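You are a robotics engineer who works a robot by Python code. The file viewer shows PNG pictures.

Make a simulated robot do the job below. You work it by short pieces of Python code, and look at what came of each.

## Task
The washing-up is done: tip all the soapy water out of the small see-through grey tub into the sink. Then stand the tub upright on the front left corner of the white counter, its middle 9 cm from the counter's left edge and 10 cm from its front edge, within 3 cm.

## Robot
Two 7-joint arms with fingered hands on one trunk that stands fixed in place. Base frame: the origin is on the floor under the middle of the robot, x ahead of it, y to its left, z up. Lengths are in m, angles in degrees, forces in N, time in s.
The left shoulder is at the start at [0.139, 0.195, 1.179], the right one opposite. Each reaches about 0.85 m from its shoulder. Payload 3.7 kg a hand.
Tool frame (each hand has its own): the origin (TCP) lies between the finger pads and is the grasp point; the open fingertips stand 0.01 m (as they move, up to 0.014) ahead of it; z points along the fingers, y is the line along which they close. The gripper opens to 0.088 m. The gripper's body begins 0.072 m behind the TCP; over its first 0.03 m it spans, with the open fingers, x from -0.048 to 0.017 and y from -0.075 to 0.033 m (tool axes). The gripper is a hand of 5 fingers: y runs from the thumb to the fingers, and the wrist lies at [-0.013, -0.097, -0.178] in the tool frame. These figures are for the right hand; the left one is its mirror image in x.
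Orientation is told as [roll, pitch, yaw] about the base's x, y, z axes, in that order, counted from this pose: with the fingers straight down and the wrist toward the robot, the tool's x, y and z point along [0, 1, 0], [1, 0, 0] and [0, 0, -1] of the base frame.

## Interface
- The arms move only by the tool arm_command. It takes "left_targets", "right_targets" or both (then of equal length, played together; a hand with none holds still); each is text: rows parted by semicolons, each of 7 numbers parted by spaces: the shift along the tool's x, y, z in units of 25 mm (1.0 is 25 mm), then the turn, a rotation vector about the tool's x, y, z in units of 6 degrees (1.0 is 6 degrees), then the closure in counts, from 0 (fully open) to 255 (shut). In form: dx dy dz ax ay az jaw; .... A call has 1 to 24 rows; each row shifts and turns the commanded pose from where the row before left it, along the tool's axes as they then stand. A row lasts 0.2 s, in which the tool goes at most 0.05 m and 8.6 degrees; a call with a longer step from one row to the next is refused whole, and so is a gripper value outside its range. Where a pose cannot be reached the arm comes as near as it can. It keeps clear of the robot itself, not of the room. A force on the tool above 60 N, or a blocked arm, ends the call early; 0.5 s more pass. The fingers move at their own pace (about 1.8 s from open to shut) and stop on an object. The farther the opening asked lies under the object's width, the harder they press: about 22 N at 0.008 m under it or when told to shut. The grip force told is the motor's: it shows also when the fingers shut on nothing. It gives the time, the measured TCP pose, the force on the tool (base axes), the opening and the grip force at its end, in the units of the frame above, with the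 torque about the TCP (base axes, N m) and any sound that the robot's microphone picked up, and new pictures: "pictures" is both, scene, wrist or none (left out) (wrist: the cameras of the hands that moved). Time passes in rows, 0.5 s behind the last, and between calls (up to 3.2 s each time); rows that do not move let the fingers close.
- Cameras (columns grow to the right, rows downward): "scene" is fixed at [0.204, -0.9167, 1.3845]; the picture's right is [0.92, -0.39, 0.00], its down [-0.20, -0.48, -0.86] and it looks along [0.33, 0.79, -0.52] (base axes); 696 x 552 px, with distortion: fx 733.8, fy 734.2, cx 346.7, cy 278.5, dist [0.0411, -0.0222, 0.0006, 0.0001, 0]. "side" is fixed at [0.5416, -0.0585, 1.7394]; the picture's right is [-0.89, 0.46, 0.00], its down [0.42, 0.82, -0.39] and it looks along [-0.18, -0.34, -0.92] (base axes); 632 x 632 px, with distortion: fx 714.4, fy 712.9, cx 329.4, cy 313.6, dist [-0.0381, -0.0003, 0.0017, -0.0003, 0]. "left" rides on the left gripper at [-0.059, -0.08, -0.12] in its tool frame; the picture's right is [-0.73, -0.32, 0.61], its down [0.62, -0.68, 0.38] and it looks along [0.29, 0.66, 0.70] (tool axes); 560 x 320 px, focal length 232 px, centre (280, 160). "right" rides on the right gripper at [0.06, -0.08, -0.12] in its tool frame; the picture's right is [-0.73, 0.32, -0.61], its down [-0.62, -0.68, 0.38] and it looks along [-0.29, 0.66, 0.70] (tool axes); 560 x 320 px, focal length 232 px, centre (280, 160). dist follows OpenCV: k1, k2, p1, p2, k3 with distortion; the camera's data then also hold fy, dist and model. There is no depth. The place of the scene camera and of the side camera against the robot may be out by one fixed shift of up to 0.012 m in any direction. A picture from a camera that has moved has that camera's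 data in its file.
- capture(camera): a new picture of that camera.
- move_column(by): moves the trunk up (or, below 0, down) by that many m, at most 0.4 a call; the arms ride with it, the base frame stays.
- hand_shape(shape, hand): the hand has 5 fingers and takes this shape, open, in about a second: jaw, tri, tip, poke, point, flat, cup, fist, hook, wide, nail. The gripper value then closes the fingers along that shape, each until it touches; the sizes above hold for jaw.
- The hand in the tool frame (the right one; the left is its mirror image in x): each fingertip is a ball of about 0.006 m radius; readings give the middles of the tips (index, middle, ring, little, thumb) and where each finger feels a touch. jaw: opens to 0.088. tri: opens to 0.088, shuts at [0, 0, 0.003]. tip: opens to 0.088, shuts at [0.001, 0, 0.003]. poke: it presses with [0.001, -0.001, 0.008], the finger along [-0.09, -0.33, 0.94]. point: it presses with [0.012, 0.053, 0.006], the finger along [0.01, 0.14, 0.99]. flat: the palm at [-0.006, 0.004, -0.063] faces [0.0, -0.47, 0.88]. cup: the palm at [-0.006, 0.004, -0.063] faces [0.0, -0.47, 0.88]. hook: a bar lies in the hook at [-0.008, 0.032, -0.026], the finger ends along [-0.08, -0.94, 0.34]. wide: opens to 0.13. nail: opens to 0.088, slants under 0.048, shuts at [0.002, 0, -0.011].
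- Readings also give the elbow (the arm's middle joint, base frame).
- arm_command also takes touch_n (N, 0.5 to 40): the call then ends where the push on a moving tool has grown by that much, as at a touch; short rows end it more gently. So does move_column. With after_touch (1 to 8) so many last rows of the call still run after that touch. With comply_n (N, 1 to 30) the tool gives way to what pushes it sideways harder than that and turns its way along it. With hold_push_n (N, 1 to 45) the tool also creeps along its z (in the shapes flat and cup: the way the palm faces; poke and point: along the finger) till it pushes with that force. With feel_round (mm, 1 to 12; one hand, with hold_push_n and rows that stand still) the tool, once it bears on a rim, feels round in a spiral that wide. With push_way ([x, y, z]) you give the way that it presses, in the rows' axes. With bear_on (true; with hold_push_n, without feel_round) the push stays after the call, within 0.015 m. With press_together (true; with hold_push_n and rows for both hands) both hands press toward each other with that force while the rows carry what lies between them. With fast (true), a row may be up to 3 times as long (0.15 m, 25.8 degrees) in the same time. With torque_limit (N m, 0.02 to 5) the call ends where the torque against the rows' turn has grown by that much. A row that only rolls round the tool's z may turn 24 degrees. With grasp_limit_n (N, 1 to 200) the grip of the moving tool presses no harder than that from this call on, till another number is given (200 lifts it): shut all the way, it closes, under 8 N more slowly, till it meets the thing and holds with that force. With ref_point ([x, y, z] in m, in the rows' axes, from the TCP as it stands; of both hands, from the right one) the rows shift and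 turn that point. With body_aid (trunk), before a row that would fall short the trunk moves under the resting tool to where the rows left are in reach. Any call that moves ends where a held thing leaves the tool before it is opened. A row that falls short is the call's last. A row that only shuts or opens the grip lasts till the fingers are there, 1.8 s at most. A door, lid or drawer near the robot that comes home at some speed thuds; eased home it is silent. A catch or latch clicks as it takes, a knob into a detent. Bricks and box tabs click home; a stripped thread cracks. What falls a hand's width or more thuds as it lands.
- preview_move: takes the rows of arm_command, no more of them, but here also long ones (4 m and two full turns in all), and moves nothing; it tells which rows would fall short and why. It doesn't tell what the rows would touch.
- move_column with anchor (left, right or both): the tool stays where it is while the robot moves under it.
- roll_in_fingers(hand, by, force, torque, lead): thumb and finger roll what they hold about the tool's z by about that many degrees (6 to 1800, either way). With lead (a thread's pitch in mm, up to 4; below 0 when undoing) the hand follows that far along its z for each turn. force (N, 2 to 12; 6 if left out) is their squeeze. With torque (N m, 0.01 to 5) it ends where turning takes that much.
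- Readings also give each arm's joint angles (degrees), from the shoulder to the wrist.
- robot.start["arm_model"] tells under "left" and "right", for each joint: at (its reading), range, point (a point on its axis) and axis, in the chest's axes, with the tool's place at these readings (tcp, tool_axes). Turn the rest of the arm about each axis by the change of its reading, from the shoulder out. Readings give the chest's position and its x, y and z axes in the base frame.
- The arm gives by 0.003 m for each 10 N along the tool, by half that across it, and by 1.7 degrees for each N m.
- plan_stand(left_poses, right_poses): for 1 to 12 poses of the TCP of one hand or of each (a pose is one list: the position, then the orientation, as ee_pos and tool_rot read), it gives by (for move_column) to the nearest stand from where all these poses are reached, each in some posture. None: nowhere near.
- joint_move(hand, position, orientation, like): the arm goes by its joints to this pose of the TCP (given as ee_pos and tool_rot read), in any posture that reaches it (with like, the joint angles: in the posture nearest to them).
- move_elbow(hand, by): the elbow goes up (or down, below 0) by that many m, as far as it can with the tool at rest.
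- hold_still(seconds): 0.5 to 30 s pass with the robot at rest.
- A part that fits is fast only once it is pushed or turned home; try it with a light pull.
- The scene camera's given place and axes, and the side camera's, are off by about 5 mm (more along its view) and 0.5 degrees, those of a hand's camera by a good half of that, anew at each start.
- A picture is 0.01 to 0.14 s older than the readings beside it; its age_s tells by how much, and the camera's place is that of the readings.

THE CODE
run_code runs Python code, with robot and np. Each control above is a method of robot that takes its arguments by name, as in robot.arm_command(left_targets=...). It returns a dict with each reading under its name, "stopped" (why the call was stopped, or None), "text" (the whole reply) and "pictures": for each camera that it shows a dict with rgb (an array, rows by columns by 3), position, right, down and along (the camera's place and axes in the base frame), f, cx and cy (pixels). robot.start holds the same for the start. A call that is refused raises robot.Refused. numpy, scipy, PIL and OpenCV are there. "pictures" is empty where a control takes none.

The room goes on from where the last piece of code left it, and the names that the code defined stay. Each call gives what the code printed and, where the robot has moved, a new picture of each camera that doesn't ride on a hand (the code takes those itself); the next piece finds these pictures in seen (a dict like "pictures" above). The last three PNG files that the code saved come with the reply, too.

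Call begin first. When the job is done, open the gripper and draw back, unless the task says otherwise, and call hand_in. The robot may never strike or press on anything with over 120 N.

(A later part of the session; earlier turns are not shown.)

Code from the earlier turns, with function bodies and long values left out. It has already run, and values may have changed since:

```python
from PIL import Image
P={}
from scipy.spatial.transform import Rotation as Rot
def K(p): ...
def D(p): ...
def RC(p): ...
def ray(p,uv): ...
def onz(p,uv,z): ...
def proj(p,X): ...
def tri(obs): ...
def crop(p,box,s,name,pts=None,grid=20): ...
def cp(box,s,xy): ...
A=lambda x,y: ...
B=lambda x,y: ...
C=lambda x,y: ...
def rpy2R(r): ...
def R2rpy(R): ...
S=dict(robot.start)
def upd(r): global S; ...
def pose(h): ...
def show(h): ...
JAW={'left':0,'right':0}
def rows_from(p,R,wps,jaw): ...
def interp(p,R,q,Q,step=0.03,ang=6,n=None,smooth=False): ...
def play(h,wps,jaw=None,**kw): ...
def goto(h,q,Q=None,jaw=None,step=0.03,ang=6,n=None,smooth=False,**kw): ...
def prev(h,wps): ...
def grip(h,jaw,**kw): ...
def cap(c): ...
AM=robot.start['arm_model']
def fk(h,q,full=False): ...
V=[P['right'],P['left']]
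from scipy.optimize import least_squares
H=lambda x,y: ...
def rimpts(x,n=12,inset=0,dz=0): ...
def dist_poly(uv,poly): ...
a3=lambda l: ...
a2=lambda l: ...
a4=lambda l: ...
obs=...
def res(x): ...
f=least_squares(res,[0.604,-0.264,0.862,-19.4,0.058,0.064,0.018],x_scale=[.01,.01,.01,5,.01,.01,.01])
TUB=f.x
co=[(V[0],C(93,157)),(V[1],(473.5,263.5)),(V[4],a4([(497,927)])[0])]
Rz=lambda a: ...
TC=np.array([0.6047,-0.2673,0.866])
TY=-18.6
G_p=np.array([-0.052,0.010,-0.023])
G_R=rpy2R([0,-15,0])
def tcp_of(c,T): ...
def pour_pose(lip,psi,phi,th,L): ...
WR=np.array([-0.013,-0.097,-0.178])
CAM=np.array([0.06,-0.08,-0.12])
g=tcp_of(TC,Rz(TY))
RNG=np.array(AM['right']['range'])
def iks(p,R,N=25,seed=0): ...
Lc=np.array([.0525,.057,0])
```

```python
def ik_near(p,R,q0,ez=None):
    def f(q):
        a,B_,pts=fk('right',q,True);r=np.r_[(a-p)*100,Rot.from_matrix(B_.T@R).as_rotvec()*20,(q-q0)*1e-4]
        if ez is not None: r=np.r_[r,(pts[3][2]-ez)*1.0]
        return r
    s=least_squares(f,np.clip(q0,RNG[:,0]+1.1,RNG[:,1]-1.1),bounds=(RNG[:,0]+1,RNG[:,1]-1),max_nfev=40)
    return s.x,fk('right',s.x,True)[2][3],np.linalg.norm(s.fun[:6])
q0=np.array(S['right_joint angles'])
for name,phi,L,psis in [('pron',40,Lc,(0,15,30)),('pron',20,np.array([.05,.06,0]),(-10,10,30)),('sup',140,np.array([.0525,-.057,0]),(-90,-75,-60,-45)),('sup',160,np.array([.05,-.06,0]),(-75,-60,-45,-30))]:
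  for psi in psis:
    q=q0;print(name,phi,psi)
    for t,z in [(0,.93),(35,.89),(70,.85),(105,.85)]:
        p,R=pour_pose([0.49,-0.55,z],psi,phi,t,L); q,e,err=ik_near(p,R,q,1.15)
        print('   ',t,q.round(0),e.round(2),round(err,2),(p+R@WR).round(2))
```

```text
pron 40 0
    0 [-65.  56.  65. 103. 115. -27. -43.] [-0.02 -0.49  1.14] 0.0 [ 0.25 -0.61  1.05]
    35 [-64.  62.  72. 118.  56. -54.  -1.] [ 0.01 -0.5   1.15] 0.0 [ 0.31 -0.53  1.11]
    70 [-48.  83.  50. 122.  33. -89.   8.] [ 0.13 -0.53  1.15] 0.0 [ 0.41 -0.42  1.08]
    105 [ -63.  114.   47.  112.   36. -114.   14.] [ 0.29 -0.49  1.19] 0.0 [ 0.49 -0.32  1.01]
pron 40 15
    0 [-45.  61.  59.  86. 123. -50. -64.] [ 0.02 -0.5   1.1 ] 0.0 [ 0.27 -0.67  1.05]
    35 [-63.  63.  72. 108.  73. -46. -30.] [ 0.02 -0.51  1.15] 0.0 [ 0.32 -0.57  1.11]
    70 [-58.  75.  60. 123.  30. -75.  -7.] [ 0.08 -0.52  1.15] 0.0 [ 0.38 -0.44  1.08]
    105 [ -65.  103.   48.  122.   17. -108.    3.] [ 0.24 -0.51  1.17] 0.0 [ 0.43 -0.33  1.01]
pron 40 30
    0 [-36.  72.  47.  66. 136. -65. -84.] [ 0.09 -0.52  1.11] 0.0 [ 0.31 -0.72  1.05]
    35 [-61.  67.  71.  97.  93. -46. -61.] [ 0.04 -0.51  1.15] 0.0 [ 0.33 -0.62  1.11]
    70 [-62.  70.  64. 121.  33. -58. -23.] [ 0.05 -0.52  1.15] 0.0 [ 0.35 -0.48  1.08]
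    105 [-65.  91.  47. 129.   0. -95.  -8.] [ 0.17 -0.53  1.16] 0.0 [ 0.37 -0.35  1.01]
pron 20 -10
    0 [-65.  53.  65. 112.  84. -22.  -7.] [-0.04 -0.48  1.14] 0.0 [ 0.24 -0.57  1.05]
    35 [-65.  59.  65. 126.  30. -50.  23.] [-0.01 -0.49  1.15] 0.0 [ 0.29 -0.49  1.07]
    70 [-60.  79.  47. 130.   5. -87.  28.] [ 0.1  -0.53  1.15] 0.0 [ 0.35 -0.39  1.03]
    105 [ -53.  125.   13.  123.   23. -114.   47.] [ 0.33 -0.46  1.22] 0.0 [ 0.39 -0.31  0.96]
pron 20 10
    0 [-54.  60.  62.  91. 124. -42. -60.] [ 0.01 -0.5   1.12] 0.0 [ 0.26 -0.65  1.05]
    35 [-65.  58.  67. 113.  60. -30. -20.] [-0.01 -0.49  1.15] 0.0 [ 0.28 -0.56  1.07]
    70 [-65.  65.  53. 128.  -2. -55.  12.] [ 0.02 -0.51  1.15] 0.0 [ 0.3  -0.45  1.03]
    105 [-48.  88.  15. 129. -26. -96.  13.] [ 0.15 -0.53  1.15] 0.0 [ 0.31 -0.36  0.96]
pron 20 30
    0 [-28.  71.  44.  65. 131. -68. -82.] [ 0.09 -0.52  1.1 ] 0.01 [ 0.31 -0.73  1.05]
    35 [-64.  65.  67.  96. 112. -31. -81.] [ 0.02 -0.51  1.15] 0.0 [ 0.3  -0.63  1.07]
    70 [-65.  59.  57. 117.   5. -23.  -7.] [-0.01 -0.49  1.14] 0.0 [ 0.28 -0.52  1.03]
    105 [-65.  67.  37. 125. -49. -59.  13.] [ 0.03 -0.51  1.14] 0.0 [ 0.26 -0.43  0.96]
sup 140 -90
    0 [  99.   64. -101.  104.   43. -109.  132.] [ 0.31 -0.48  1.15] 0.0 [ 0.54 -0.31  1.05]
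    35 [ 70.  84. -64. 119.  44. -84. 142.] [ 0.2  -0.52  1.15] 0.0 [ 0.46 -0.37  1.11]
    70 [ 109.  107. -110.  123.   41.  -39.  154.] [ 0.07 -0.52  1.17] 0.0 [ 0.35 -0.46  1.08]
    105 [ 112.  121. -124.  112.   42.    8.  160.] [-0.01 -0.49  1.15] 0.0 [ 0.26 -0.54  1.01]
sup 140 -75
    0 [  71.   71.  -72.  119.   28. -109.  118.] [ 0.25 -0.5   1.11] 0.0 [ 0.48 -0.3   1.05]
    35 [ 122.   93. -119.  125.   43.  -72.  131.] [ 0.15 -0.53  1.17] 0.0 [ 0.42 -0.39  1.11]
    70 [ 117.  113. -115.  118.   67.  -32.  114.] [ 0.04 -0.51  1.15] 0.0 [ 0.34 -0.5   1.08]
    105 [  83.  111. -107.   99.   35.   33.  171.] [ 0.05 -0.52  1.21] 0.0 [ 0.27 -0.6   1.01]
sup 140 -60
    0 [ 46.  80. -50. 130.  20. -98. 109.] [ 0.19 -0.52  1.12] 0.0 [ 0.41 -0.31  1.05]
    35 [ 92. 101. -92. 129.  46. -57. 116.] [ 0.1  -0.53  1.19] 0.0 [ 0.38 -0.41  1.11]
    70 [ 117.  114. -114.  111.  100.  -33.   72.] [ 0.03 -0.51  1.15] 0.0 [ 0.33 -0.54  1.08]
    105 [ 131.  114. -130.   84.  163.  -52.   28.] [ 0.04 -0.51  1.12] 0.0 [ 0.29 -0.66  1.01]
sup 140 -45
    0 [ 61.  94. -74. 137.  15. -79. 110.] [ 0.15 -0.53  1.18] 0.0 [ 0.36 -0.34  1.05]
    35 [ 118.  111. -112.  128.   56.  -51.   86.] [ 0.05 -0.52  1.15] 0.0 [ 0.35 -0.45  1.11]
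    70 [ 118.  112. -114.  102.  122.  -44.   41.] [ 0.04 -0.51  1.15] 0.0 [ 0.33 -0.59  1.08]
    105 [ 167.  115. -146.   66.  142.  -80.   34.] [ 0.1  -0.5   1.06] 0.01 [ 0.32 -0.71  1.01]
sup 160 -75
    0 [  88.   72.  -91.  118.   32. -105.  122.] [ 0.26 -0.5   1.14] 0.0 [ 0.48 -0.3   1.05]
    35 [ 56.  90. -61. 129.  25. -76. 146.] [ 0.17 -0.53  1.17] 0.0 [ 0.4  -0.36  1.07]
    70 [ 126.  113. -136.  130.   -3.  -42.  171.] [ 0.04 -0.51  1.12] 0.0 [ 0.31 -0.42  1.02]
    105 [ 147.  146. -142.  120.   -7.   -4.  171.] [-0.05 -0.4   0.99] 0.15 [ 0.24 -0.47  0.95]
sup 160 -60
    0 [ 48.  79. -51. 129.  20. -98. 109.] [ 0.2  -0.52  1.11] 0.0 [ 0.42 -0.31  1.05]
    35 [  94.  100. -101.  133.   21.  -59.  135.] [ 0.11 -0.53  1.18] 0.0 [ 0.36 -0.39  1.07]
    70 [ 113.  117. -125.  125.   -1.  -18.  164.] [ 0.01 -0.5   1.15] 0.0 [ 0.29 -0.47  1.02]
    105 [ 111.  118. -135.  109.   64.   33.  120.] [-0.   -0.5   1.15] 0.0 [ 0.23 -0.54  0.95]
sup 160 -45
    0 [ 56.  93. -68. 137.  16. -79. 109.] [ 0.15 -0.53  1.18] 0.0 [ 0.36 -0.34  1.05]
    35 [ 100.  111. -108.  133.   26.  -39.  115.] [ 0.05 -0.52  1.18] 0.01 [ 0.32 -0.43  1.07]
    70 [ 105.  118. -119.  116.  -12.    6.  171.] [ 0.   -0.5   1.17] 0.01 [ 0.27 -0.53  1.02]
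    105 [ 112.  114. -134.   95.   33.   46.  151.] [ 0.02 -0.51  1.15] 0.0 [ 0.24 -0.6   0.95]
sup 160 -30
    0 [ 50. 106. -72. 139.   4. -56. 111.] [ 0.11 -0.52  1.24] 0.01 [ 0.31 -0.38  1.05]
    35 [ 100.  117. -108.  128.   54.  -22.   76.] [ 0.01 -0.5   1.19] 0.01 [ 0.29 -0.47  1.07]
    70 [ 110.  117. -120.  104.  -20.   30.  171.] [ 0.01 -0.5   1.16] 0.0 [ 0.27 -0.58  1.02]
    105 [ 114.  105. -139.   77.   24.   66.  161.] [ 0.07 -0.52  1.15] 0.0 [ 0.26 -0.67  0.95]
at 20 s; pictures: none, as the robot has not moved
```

```python
PHI=35
def pp(th,dz=0):
    lx=np.interp(th,[0,35,120],[0.52,0.50,0.495]); ly=np.interp(th,[0,35,120],[-0.49,-0.545,-0.56]); lz=np.interp(th,[0,35,70,120],[0.93,0.875,0.845,0.845])
    psi=np.interp(th,[0,35,70,120],[-10,0,15,22])
    return pour_pose([lx,ly,lz+dz],psi,PHI,th,Lc)
def brief():
    p,R=pose('right');print(S['time'],S['stopped'],p,S['right_tool_rot'],'q',S['right_joint angles'],'el',S['right_elbow'],'F',S['right_contact_force'],'T',S['right_ft_torque'],'gap',S['right_finger_gap'],S['right_grasp_force'],'chest',S['chest position'])
goto('right',*pp(0,0.03),step=0.02,ang=4); brief()
for a,b in [(0,30),(30,60),(60,85),(85,110)]:
    r=play('right',[pp(t,0.03) for t in np.linspace(a,b,7)[1:]]); brief()
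    if r['stopped'] or S['right_elbow'][2]<0.93: break
pr=cap('right'); Image.fromarray(pr['rgb']).resize((1120,640),Image.LANCZOS).save('a.png')
```

```text
25.6 None [ 0.4104 -0.5167  0.9367] [-0.2, -15.1, -9.6] q [63.7, 121.1, -85.9, 124.7, -8.9, -11.5, 106.8] el [0.0364, -0.4986, 1.2803] F [-0.3, 0.1, 0.3] T [0.02, -0.04, 0.01] gap 0.082 0.1 chest [0.1184, -0.0, 1.185]
27.4 None [ 0.3967 -0.5819  0.9415] [-24.1, 2.8, 1.1] q [22.5, 128.6, -58.7, 119.9, -0.2, -15.2, 94.2] el [0.1399, -0.4706, 1.3677] F [-0.1, 1.2, 0.7] T [0.01, -0.02, 0.01] gap 0.082 0.1 chest [0.1184, -0.0001, 1.185]
29.2 None [ 0.4189 -0.5868  0.9551] [-49.3, 20.8, 8.0] q [-5.0, 140.0, -41.3, 123.6, 9.1, -33.4, 78.2] el [0.2509, -0.4265, 1.3954] F [0.5, 0.3, 0.1] T [0.02, 0.01, 0.0] gap 0.082 0.0 chest [0.1181, 0.0001, 1.1856]
31.7 None [ 0.4312 -0.5658  0.9687] [-74.0, 32.0, 3.1] q [-10.0, 131.7, -26.5, 129.1, 21.7, -65.2, 45.6] el [0.2554, -0.4518, 1.3559] F [-0.4, 0.6, 0.0] T [0.01, 0.01, 0.01] gap 0.082 0.1 chest [0.1181, 0.0001, 1.1858]
34.2 None [ 0.4395 -0.5333  0.9792] [-103.9, 37.7, -10.1] q [-31.5, 133.4, -10.0, 130.4, 21.7, -95.3, 37.6] el [0.329, -0.4393, 1.3044] F [-0.1, -0.2, 0.8] T [0.0, -0.04, -0.01] gap 0.082 0.0 chest [0.1187, 0.0001, 1.1848]
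at 34 s; pictures: scene, side, a.png
```

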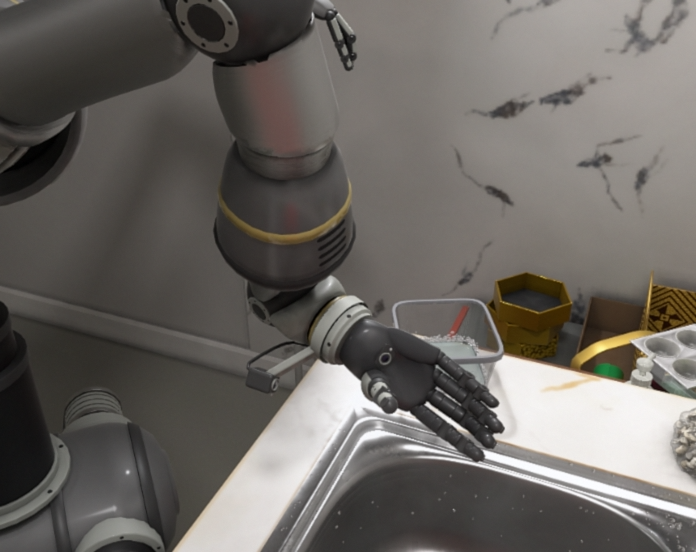

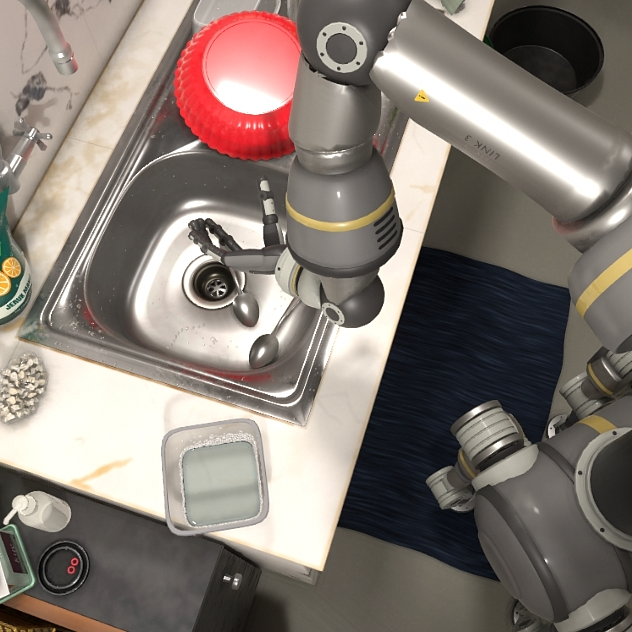

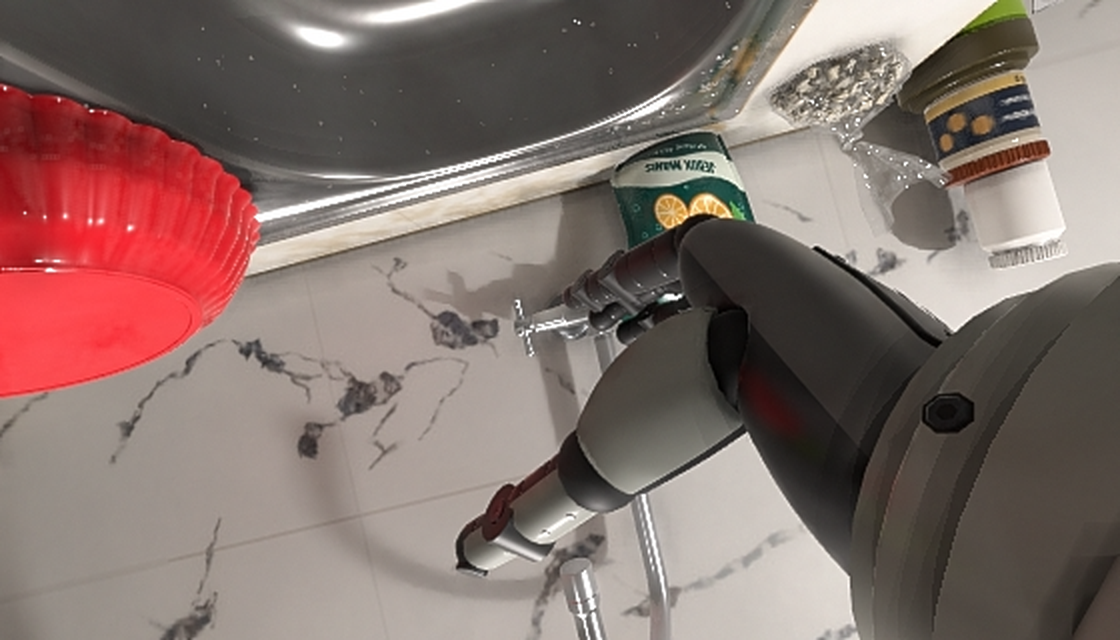

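```python
print('spout',tri([(pr,H(578,565)),(P['side'],(66,70))]))
play('right',[pp(t,0.03) for t in np.linspace(110,0,23)[1:]]); brief()
gp,gR=g
goto('right',gp-gR[:,2]*0.075,gR,jaw=100,step=0.02,ang=4); brief()
goto('right',gp-gR[:,2]*0.045,gR,step=0.01); brief(); print(S['right_fingertips'])
pr=cap('right'); Image.fromarray(pr['rgb']).resize((1120,640),Image.LANCZOS).save('a.png')
crop(cap('scene'),(330,230,530,430),5,'b.png')
```

```text
spout (array([ 0.54972732, -0.68486796,  1.11910945]), [0.0011, 0.0011])
41.4 None [ 0.4098 -0.5161  0.9363] [-0.1, -15.3, -10.0] q [74.7, 121.0, -92.0, 125.1, 17.1, -12.7, 77.9] el [0.0119, -0.4949, 1.2574] F [0.4, 0.2, 0.3] T [-0.01, 0.01, 0.02] gap 0.082 0.0 chest [0.1179, 0.0001, 1.1858]
45.2 None [ 0.54   -0.2364  0.9151] [-0.1, -15.0, -18.5] q [83.3, 65.5, -89.5, 137.3, 15.1, -87.0, 96.5] el [0.2912, -0.4843, 1.1084] F [-0.5, 0.4, 0.1] T [-0.01, 0.01, 0.0] gap 0.0529 0.2 chest [0.1185, -0.0, 1.1848]
46.1 None [ 0.5484 -0.2377  0.8857] [-0.3, -15.0, -18.9] q [79.9, 64.0, -90.7, 133.3, 11.1, -84.6, 98.1] el [0.2925, -0.4818, 1.0978] F [0.1, 0.3, 0.4] T [-0.03, 0.03, 0.03] gap 0.0529 0.0 chest [0.1214, -0.0003, 1.1837]
[[0.0054, 0.0334, 0.0028], [-0.0086, 0.0336, 0.0022], [-0.023, 0.0336, 0.0005], [-0.0366, 0.0339, -0.01], [-0.0009, -0.0331, 0.0016]]
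at 47 s; pictures: scene, side, a.png, b.png
```

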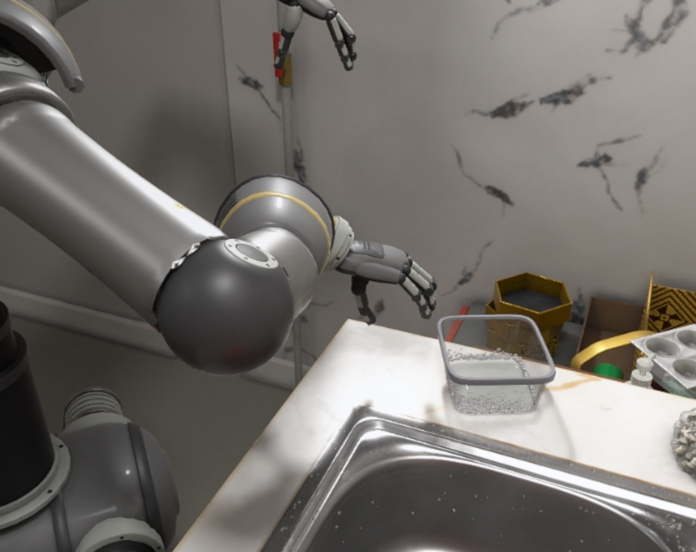

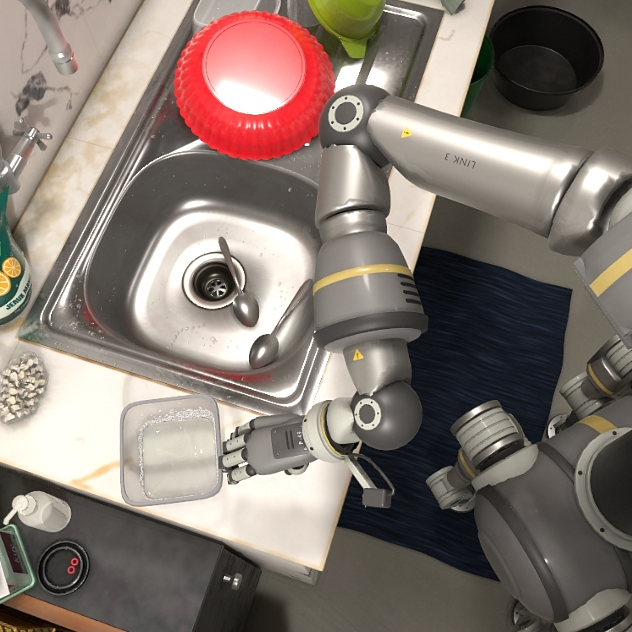

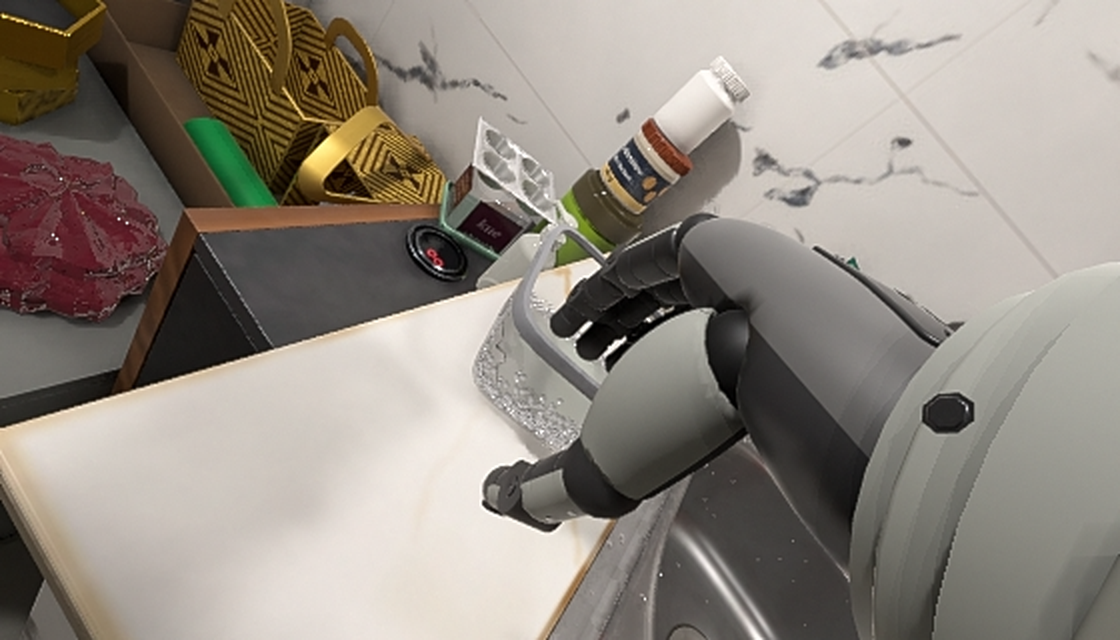

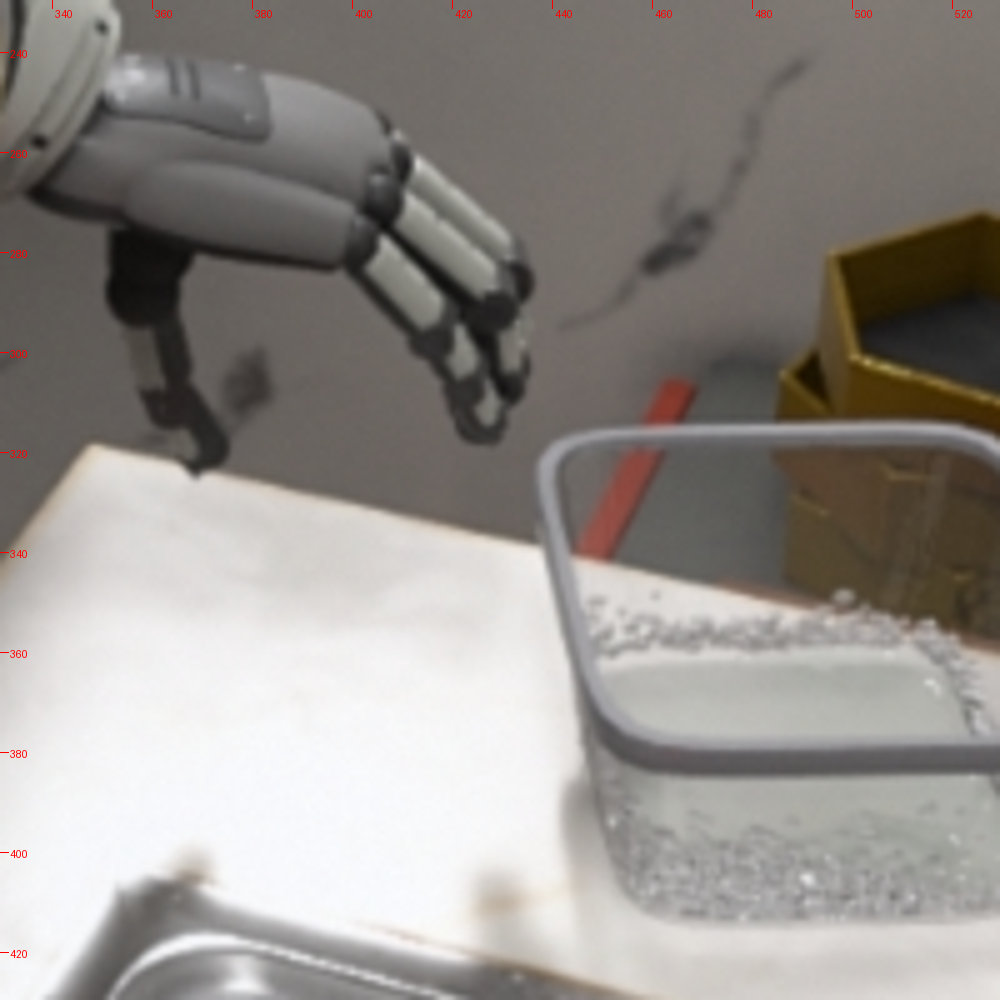

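```python
print(S['text'])
goto('right',[0.54,-0.28,0.96],[0,0,-19.4],step=0.015,ang=3); brief()
W=[cap('right'),cap('left'),cap('scene'),cap('side')]
Image.fromarray(W[0]['rgb']).resize((1120,640),Image.LANCZOS).save('a.png')
crop(W[2],(330,270,610,470),4,'b.png'); crop(W[3],(80,360,360,590),4,'c.png')
```

```text
time: 46.1
left_ee_pos: [0.5622, 0.0799, 1.1106]
left_tool_rot: [0.2, -0.1, -25.0]
left_contact_force: [0.0, -0.2, -0.3]
left_ft_torque: [0.0, 0.02, -0.01]
left_finger_gap: 0.0876
left_grasp_force: 0.1
left_shape: jaw
left_fingertips: [[-0.0052, 0.0488, 0.0024], [0.009, 0.0491, 0.0031], [0.0225, 0.0503, -0.0004], [0.0358, 0.0487, -0.0157], [-0.0006, -0.0501, 0.0011]]
left_joint angles: [120.6, 47.4, -84.4, 122.4, -103.6, 75.0, -126.7]
left_elbow: [0.3818, 0.4167, 1.238]
right_ee_pos: [0.5484, -0.2377, 0.8857]
right_tool_rot: [-0.3, -15.0, -18.9]
right_contact_force: [0.1, 0.3, 0.4]
right_ft_torque: [-0.03, 0.03, 0.03]
right_finger_gap: 0.0529
right_grasp_force: 0.0
right_shape: jaw
right_fingertips: [[0.0054, 0.0334, 0.0028], [-0.0086, 0.0336, 0.0022], [-0.023, 0.0336, 0.0005], [-0.0366, 0.0339, -0.01], [-0.0009, -0.0331, 0.0016]]
right_joint angles: [79.9, 64.0, -90.7, 133.3, 11.1, -84.6, 98.1]
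right_elbow: [0.2925, -0.4818, 1.0978]
right joints allow a turn about the tool's z of: [70.0, -280.0]
trunk travel left (down, up): [-0.2, 0.215]
chest position: [0.1214, -0.0003, 1.1837]
chest axes: [[0.9535, 0.0, -0.3015], [0.0, 1.0, 0.0001], [0.3015, -0.0001, 0.9535]]
49.6 None [ 0.5399 -0.2792  0.9588] [0.5, 0.1, -19.4] q [92.5, 73.7, -82.6, 132.1, 45.8, -80.3, 81.8] el [0.2565, -0.5046, 1.1526] F [-0.1, -1.0, -0.6] T [-0.02, 0.0, 0.01] gap 0.0529 0.1 chest [0.12, 0.0004, 1.1857]
at 50 s; pictures: scene, side, a.png, b.png, c.png
```

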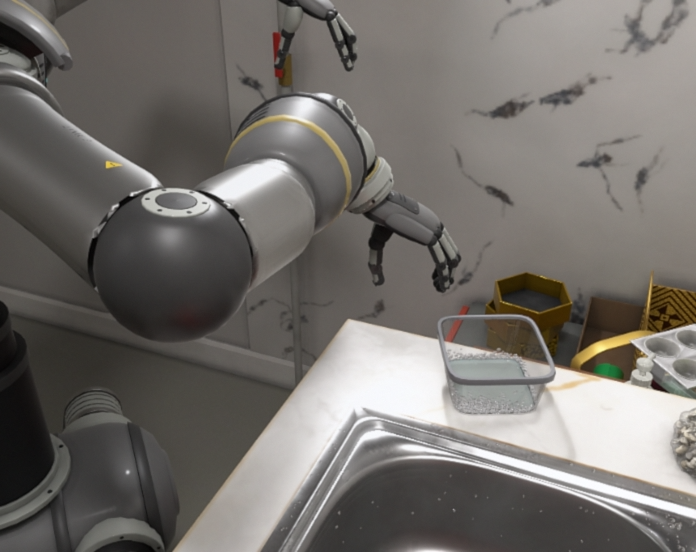

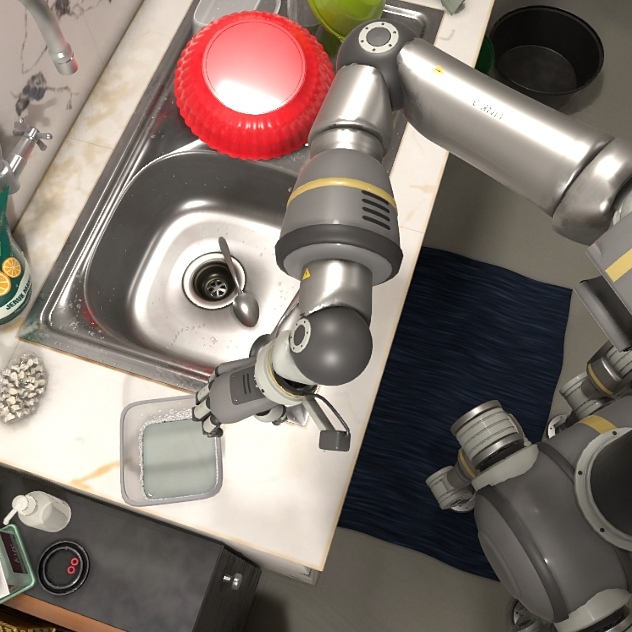

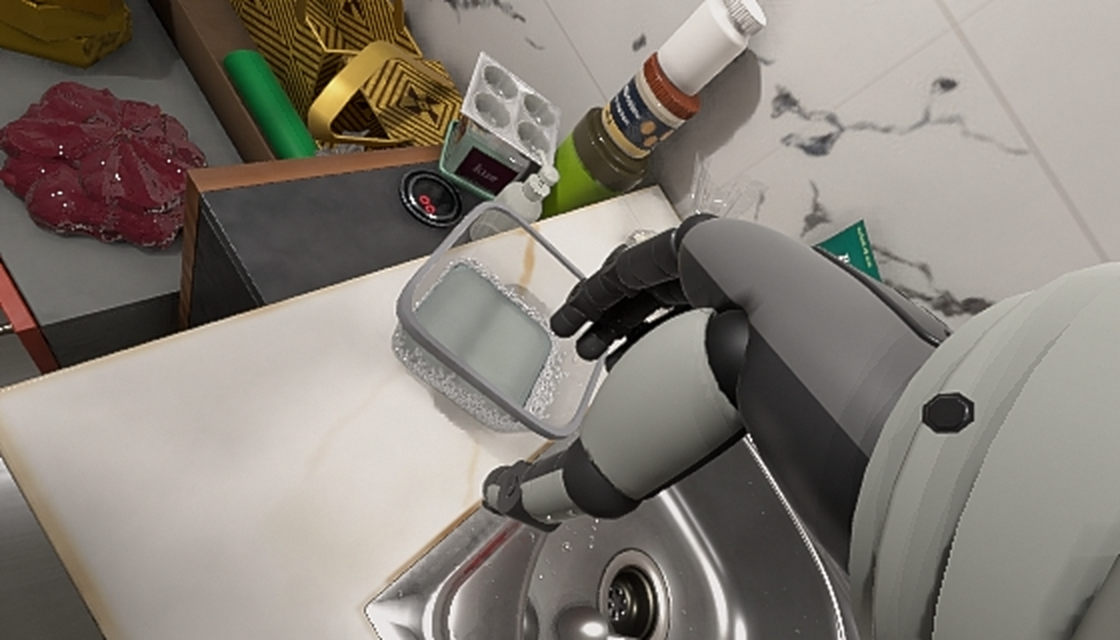

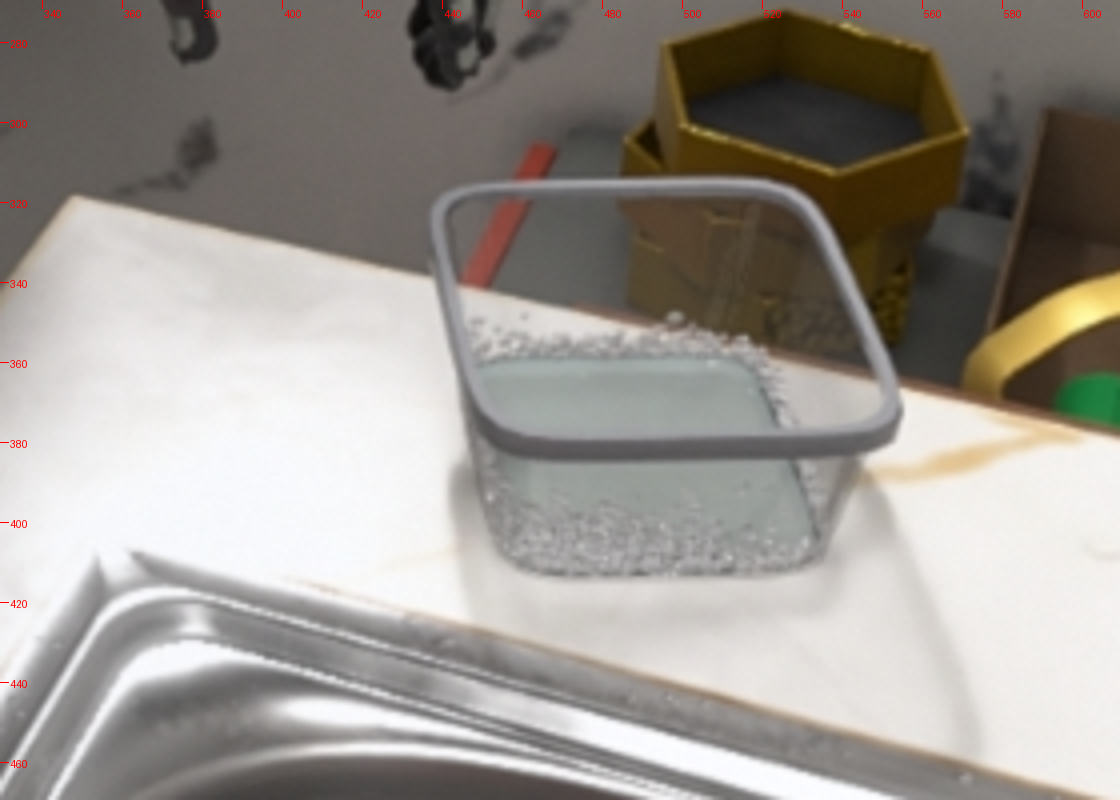

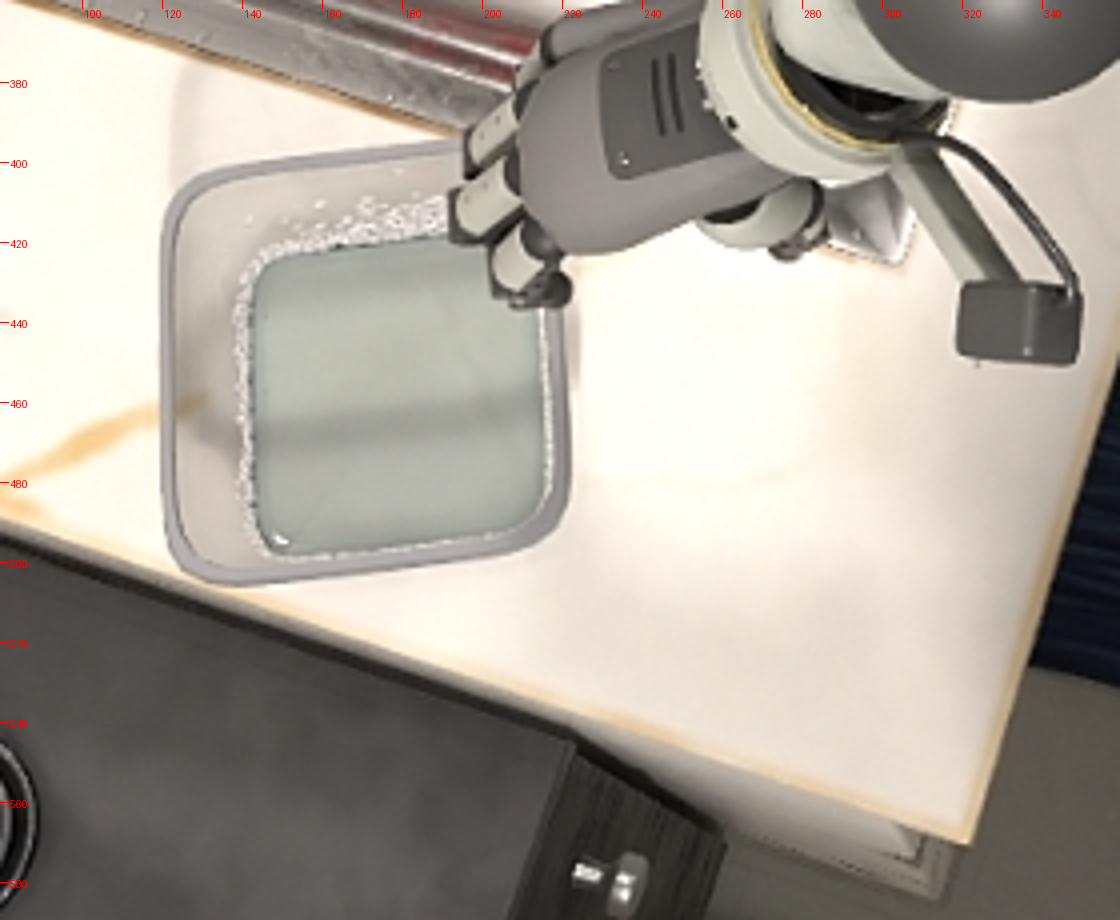

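```python
def fitrim(obs,x0,free=(0,1,3)):
    x0=np.array(x0,float)
    def r(v):
        x=x0.copy();x[list(free)]=v;out=[]
        for p,l in obs:
            poly=proj(p,rimpts(x)); out+=[dist_poly(np.array(u),poly) for u in l]
        return out
    f=least_squares(r,x0[list(free)],x_scale=[5 if i==3 else .01 for i in free]);x=x0.copy();x[list(free)]=f.x;return x,np.std(f.fun)
sc0=[A(*q) for q in [(333,172),(450,155),(650,150),(752,160),(800,250),(845,365),(850,420),(750,443),(550,452),(430,455),(375,425),(345,320),(322,220)]]
sd0=[B(*q) for q in [(618,645),(500,680),(330,708),(220,716),(160,690),(130,560),(117,350),(137,222),(250,185),(450,155),(565,162),(600,250),(625,450),(635,580)]]
xs,e1=fitrim([(P['scene'],sc0)],TUB); xd,e2=fitrim([(P['side'],sd0)],TUB); print(xs.round(4),e1,xd.round(4),e2)
a=lambda l:[cp((330,270),4,q) for q in l]; b=lambda l:[cp((80,360),4,q) for q in l]
sc1=a([(443,205),(520,188),(700,185),(790,193),(840,275),(885,375),(890,425),(800,443),(650,447),(530,445),(485,415),(458,320),(440,240)])
sd1=b([(555,530),(450,560),(300,577),(220,575),(178,540),(168,400),(170,250),(190,190),(300,163),(440,148),(560,380),(563,470)])
rt1=[H(*q) for q in [(403,308),(425,268),(465,225),(497,203),(530,226),(565,262),(420,338),(470,378),(520,413),(555,432),(580,415),(596,385)]]
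x1=TUB.copy();x1[:2]=[0.64,-0.325]
for o,off in [([(W[2],sc1)],TUB-xs),([(W[3],sd1)],TUB-xd),([(W[0],rt1)],0)]:
    x,e=fitrim(o,x1);print((x+off).round(4),e)
OFF_scene=TUB-xs;OFF_side=TUB-xd
```

```text
[  0.6026  -0.2776   0.8661 -18.8291   0.0584   0.0628   0.0203] 0.3448998314853081 [  0.5961  -0.2587   0.8661 -18.6587   0.0584   0.0628   0.0203] 0.5692569912362513
[  0.6384  -0.3232   0.8661 -19.8891   0.0584   0.0628   0.0203] 0.35006226426761283
[  0.6398  -0.3207   0.8661 -19.7226   0.0584   0.0628   0.0203] 0.8752368708331136
[  0.6397  -0.3189   0.8661 -20.218    0.0584   0.0628   0.0203] 1.1500026485604453
at 50 s; pictures: none, as the robot has not moved
```

```python
TC=np.array([0.6395,-0.3205,0.866]); TY=-20.1
g=tcp_of(TC,Rz(TY)); gp,gR=g; print(gp)
LOG=[]
r=goto('right',gp-gR[:,2]*0.08,gR,step=0.015,ang=3); brief()
r=goto('right',gp-gR[:,2]*0.045,gR,step=0.008); brief()
T1=TUB.copy();T1[:2]=TC[:2];T1[3]=TY
pr=cap('right'); crop(pr,(140,60,400,300),4,'a.png',rimpts(T1))
crop(cap('scene'),(380,250,580,450),5,'b.png',rimpts(T1-OFF_scene))
```

```text
[ 0.5941037  -0.29323875  0.843     ]
51.3 None [ 0.5746 -0.2879  0.9225] [-0.4, -14.9, -19.8] q [84.4, 70.8, -86.9, 130.0, 19.4, -77.0, 91.1] el [0.2656, -0.4995, 1.128] F [-0.2, 0.7, 0.2] T [-0.02, 0.01, 0.0] gap 0.0529 0.0 chest [0.1197, 0.0006, 1.1858]
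52.8 None [ 0.584  -0.2891  0.8865] [0.1, -14.9, -19.9] q [80.4, 68.8, -88.0, 125.4, 14.6, -73.3, 93.7] el [0.2703, -0.4938, 1.1107] F [0.2, 0.2, -0.4] T [-0.01, 0.01, 0.0] gap 0.0529 0.0 chest [0.1193, -0.0006, 1.1856]
at 53 s; pictures: scene, side, a.png, b.png
```

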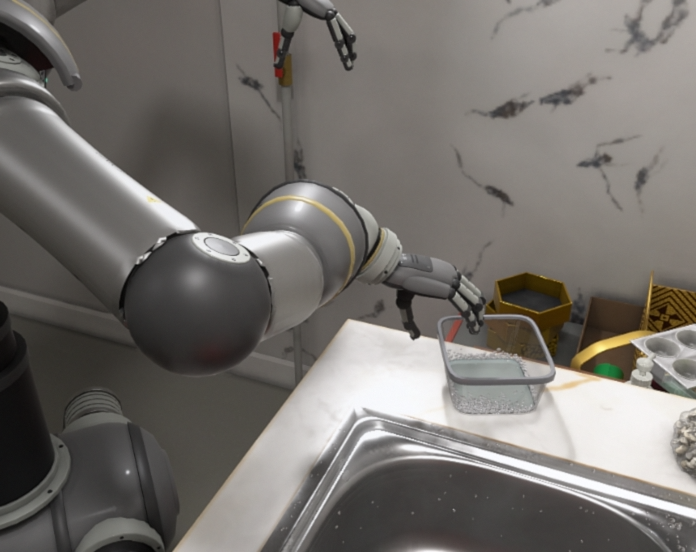

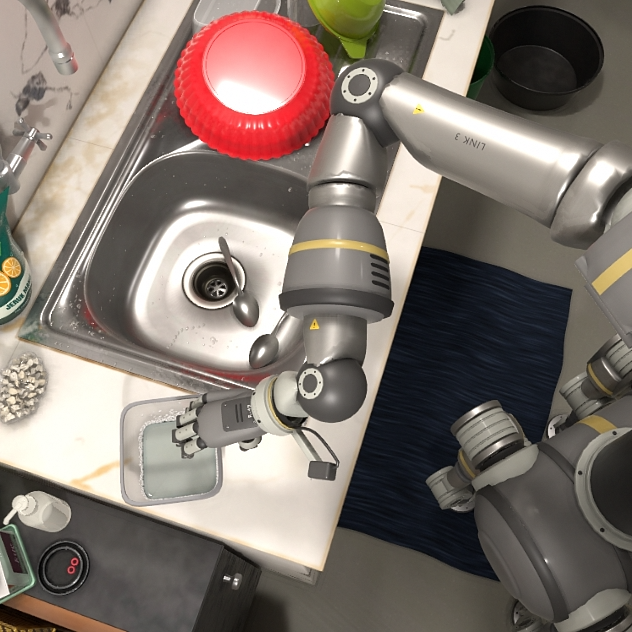

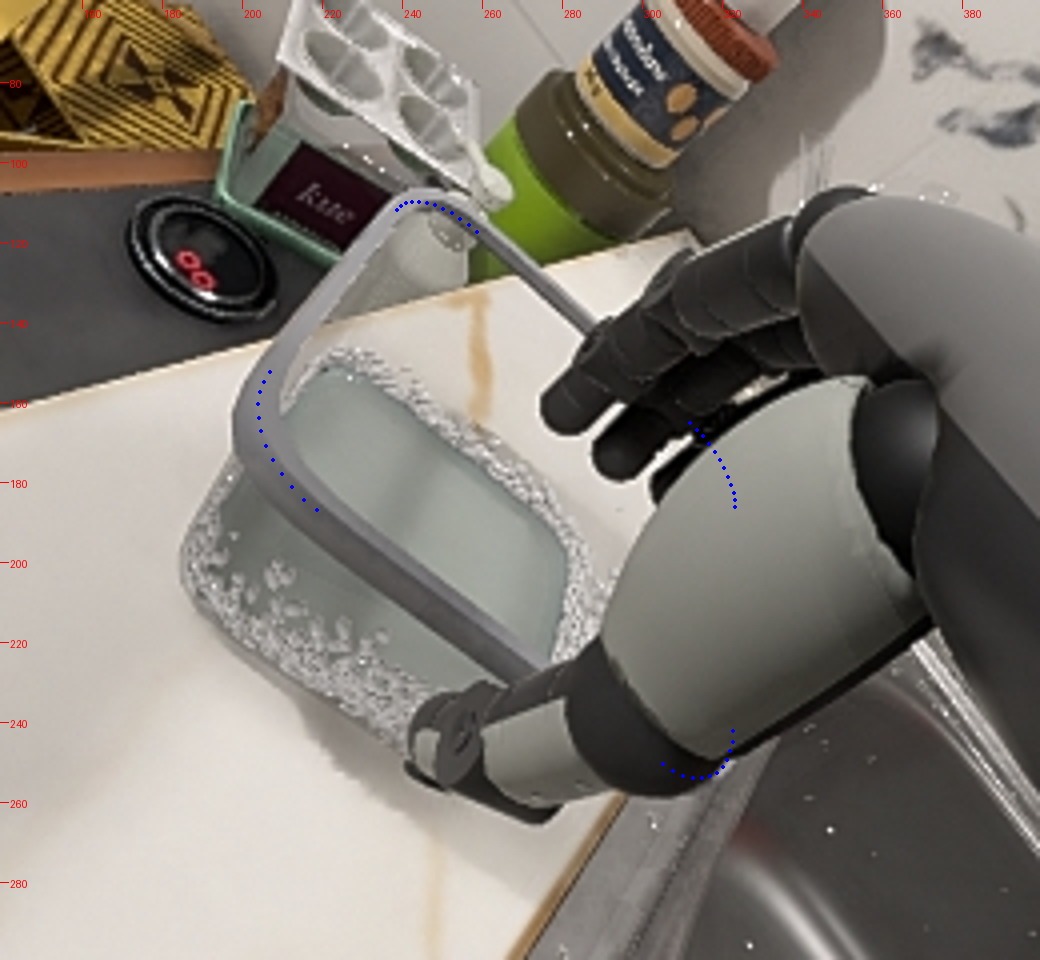

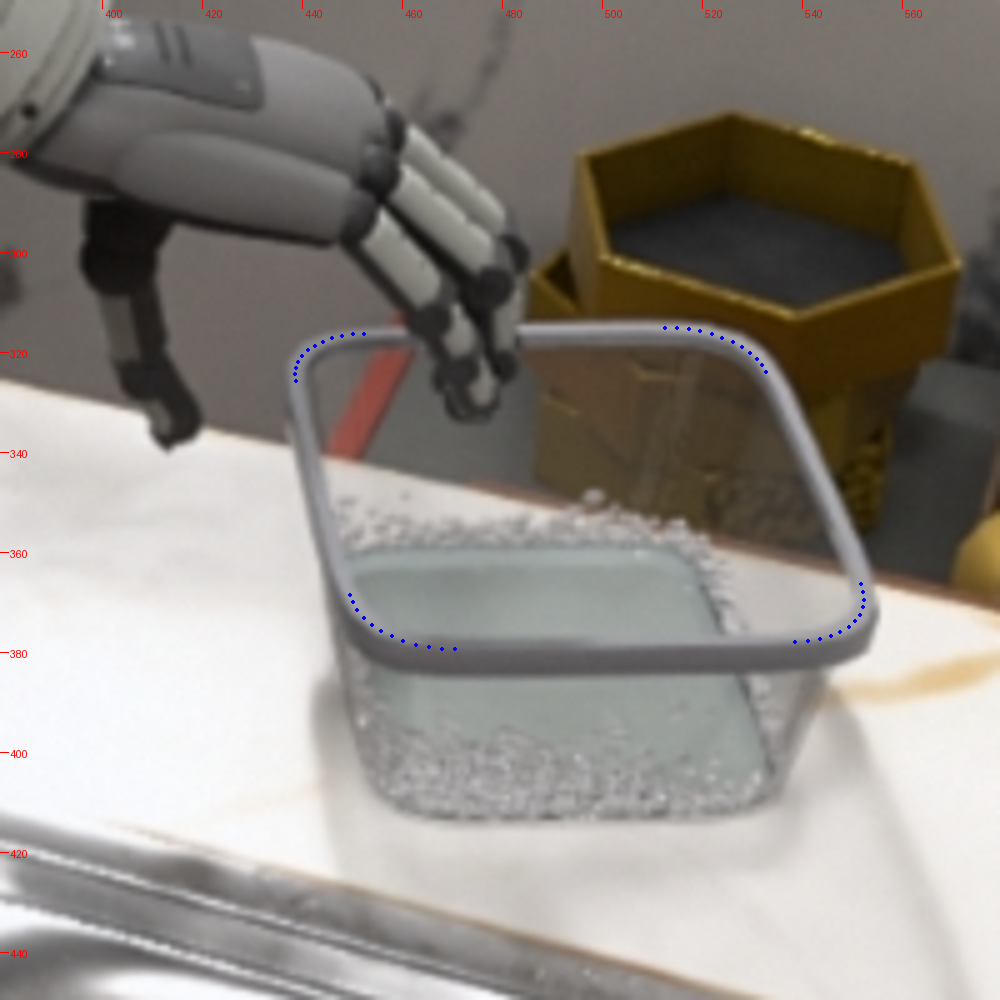

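```python
r=goto('right',gp,gR,step=0.005,touch_n=4); brief()
if not r['stopped']:
    r=upd(robot.hold_still(seconds=1.5)); F0=np.array(S['right_mean force']); print('F0',F0)
    rows='; '.join(f'0 0 0 0 0 0 {j}' for j in (140,180,205,225,255,255,255))
    r=upd(robot.arm_command(right_targets=rows)); JAW['right']=255; print(r['text'])
pr=cap('right'); crop(pr,(140,60,400,300),4,'a.png',rimpts(T1))
crop(cap('scene'),(380,250,580,450),5,'b.png',rimpts(T1-OFF_scene))
```

```text
55.0 None [ 0.5913 -0.2918  0.844 ] [0.1, -15.0, -20.5] q [77.5, 65.6, -91.2, 119.2, 9.3, -69.8, 97.8] el [0.2824, -0.4841, 1.0965] F [-0.5, -0.7, 0.3] T [0.0, 0.03, 0.03] gap 0.0529 0.1 chest [0.1202, 0.0008, 1.1858]
F0 [-0.07 -0.22 -0.11]
time: 60.4
left_ee_pos: [0.5607, 0.0809, 1.1096]
left_tool_rot: [0.2, -0.1, -25.0]
left_contact_force: [-0.4, 0.9, -0.7]
left_mean force: [0.02, 0.06, 0.06]
left_ft_torque: [-0.02, 0.01, -0.04]
left_finger_gap: 0.0876
left_grasp_force: 0.1
left_shape: jaw
left_fingertips: [[-0.0052, 0.0488, 0.0024], [0.009, 0.0491, 0.0031], [0.0225, 0.0503, -0.0004], [0.0358, 0.0487, -0.0157], [-0.0006, -0.0501, 0.0011]]
left_joint angles: [120.4, 47.4, -84.5, 122.3, -103.7, 74.9, -126.7]
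left_elbow: [0.3776, 0.4214, 1.2377]
right_ee_pos: [0.591, -0.2919, 0.8442]
right_tool_rot: [0.1, -14.9, -20.5]
right_contact_force: [0.4, -0.1, -0.1]
right_mean force: [-0.04, 0.1, -0.09]
right_ft_torque: [-0.02, 0.02, -0.02]
right_finger_gap: 0.0047
right_grasp_force: 22.5
right_shape: jaw
right_fingertips: [[0.0117, 0.0063, 0.0022], [-0.0096, 0.006, 0.0021], [-0.0237, 0.0059, 0.0007], [-0.0362, 0.0084, -0.011], [0.0039, -0.0031, 0.0]]
right_touch: [[0.0132, 0.0032, 0.0027], [-0.0102, 0.0024, 0.001], [-0.0217, 0.0017, 0.0002], [-0.0364, 0.0043, -0.011], [0.0036, -0.0001, 0.0007]]
right_joint angles: [77.5, 65.6, -91.1, 119.2, 9.3, -69.9, 97.8]
right_elbow: [0.2824, -0.4841, 1.0965]
right joints allow a turn about the tool's z of: [100.0, -60.0]
trunk travel left (down, up): [-0.2, 0.215]
chest position: [0.1201, 0.0008, 1.1858]
chest axes: [[0.9541, 0.0, -0.2994], [0.0, 1.0, 0.0], [0.2994, 0.0, 0.9541]]
at 61 s; pictures: scene, side, a.png, b.png
```

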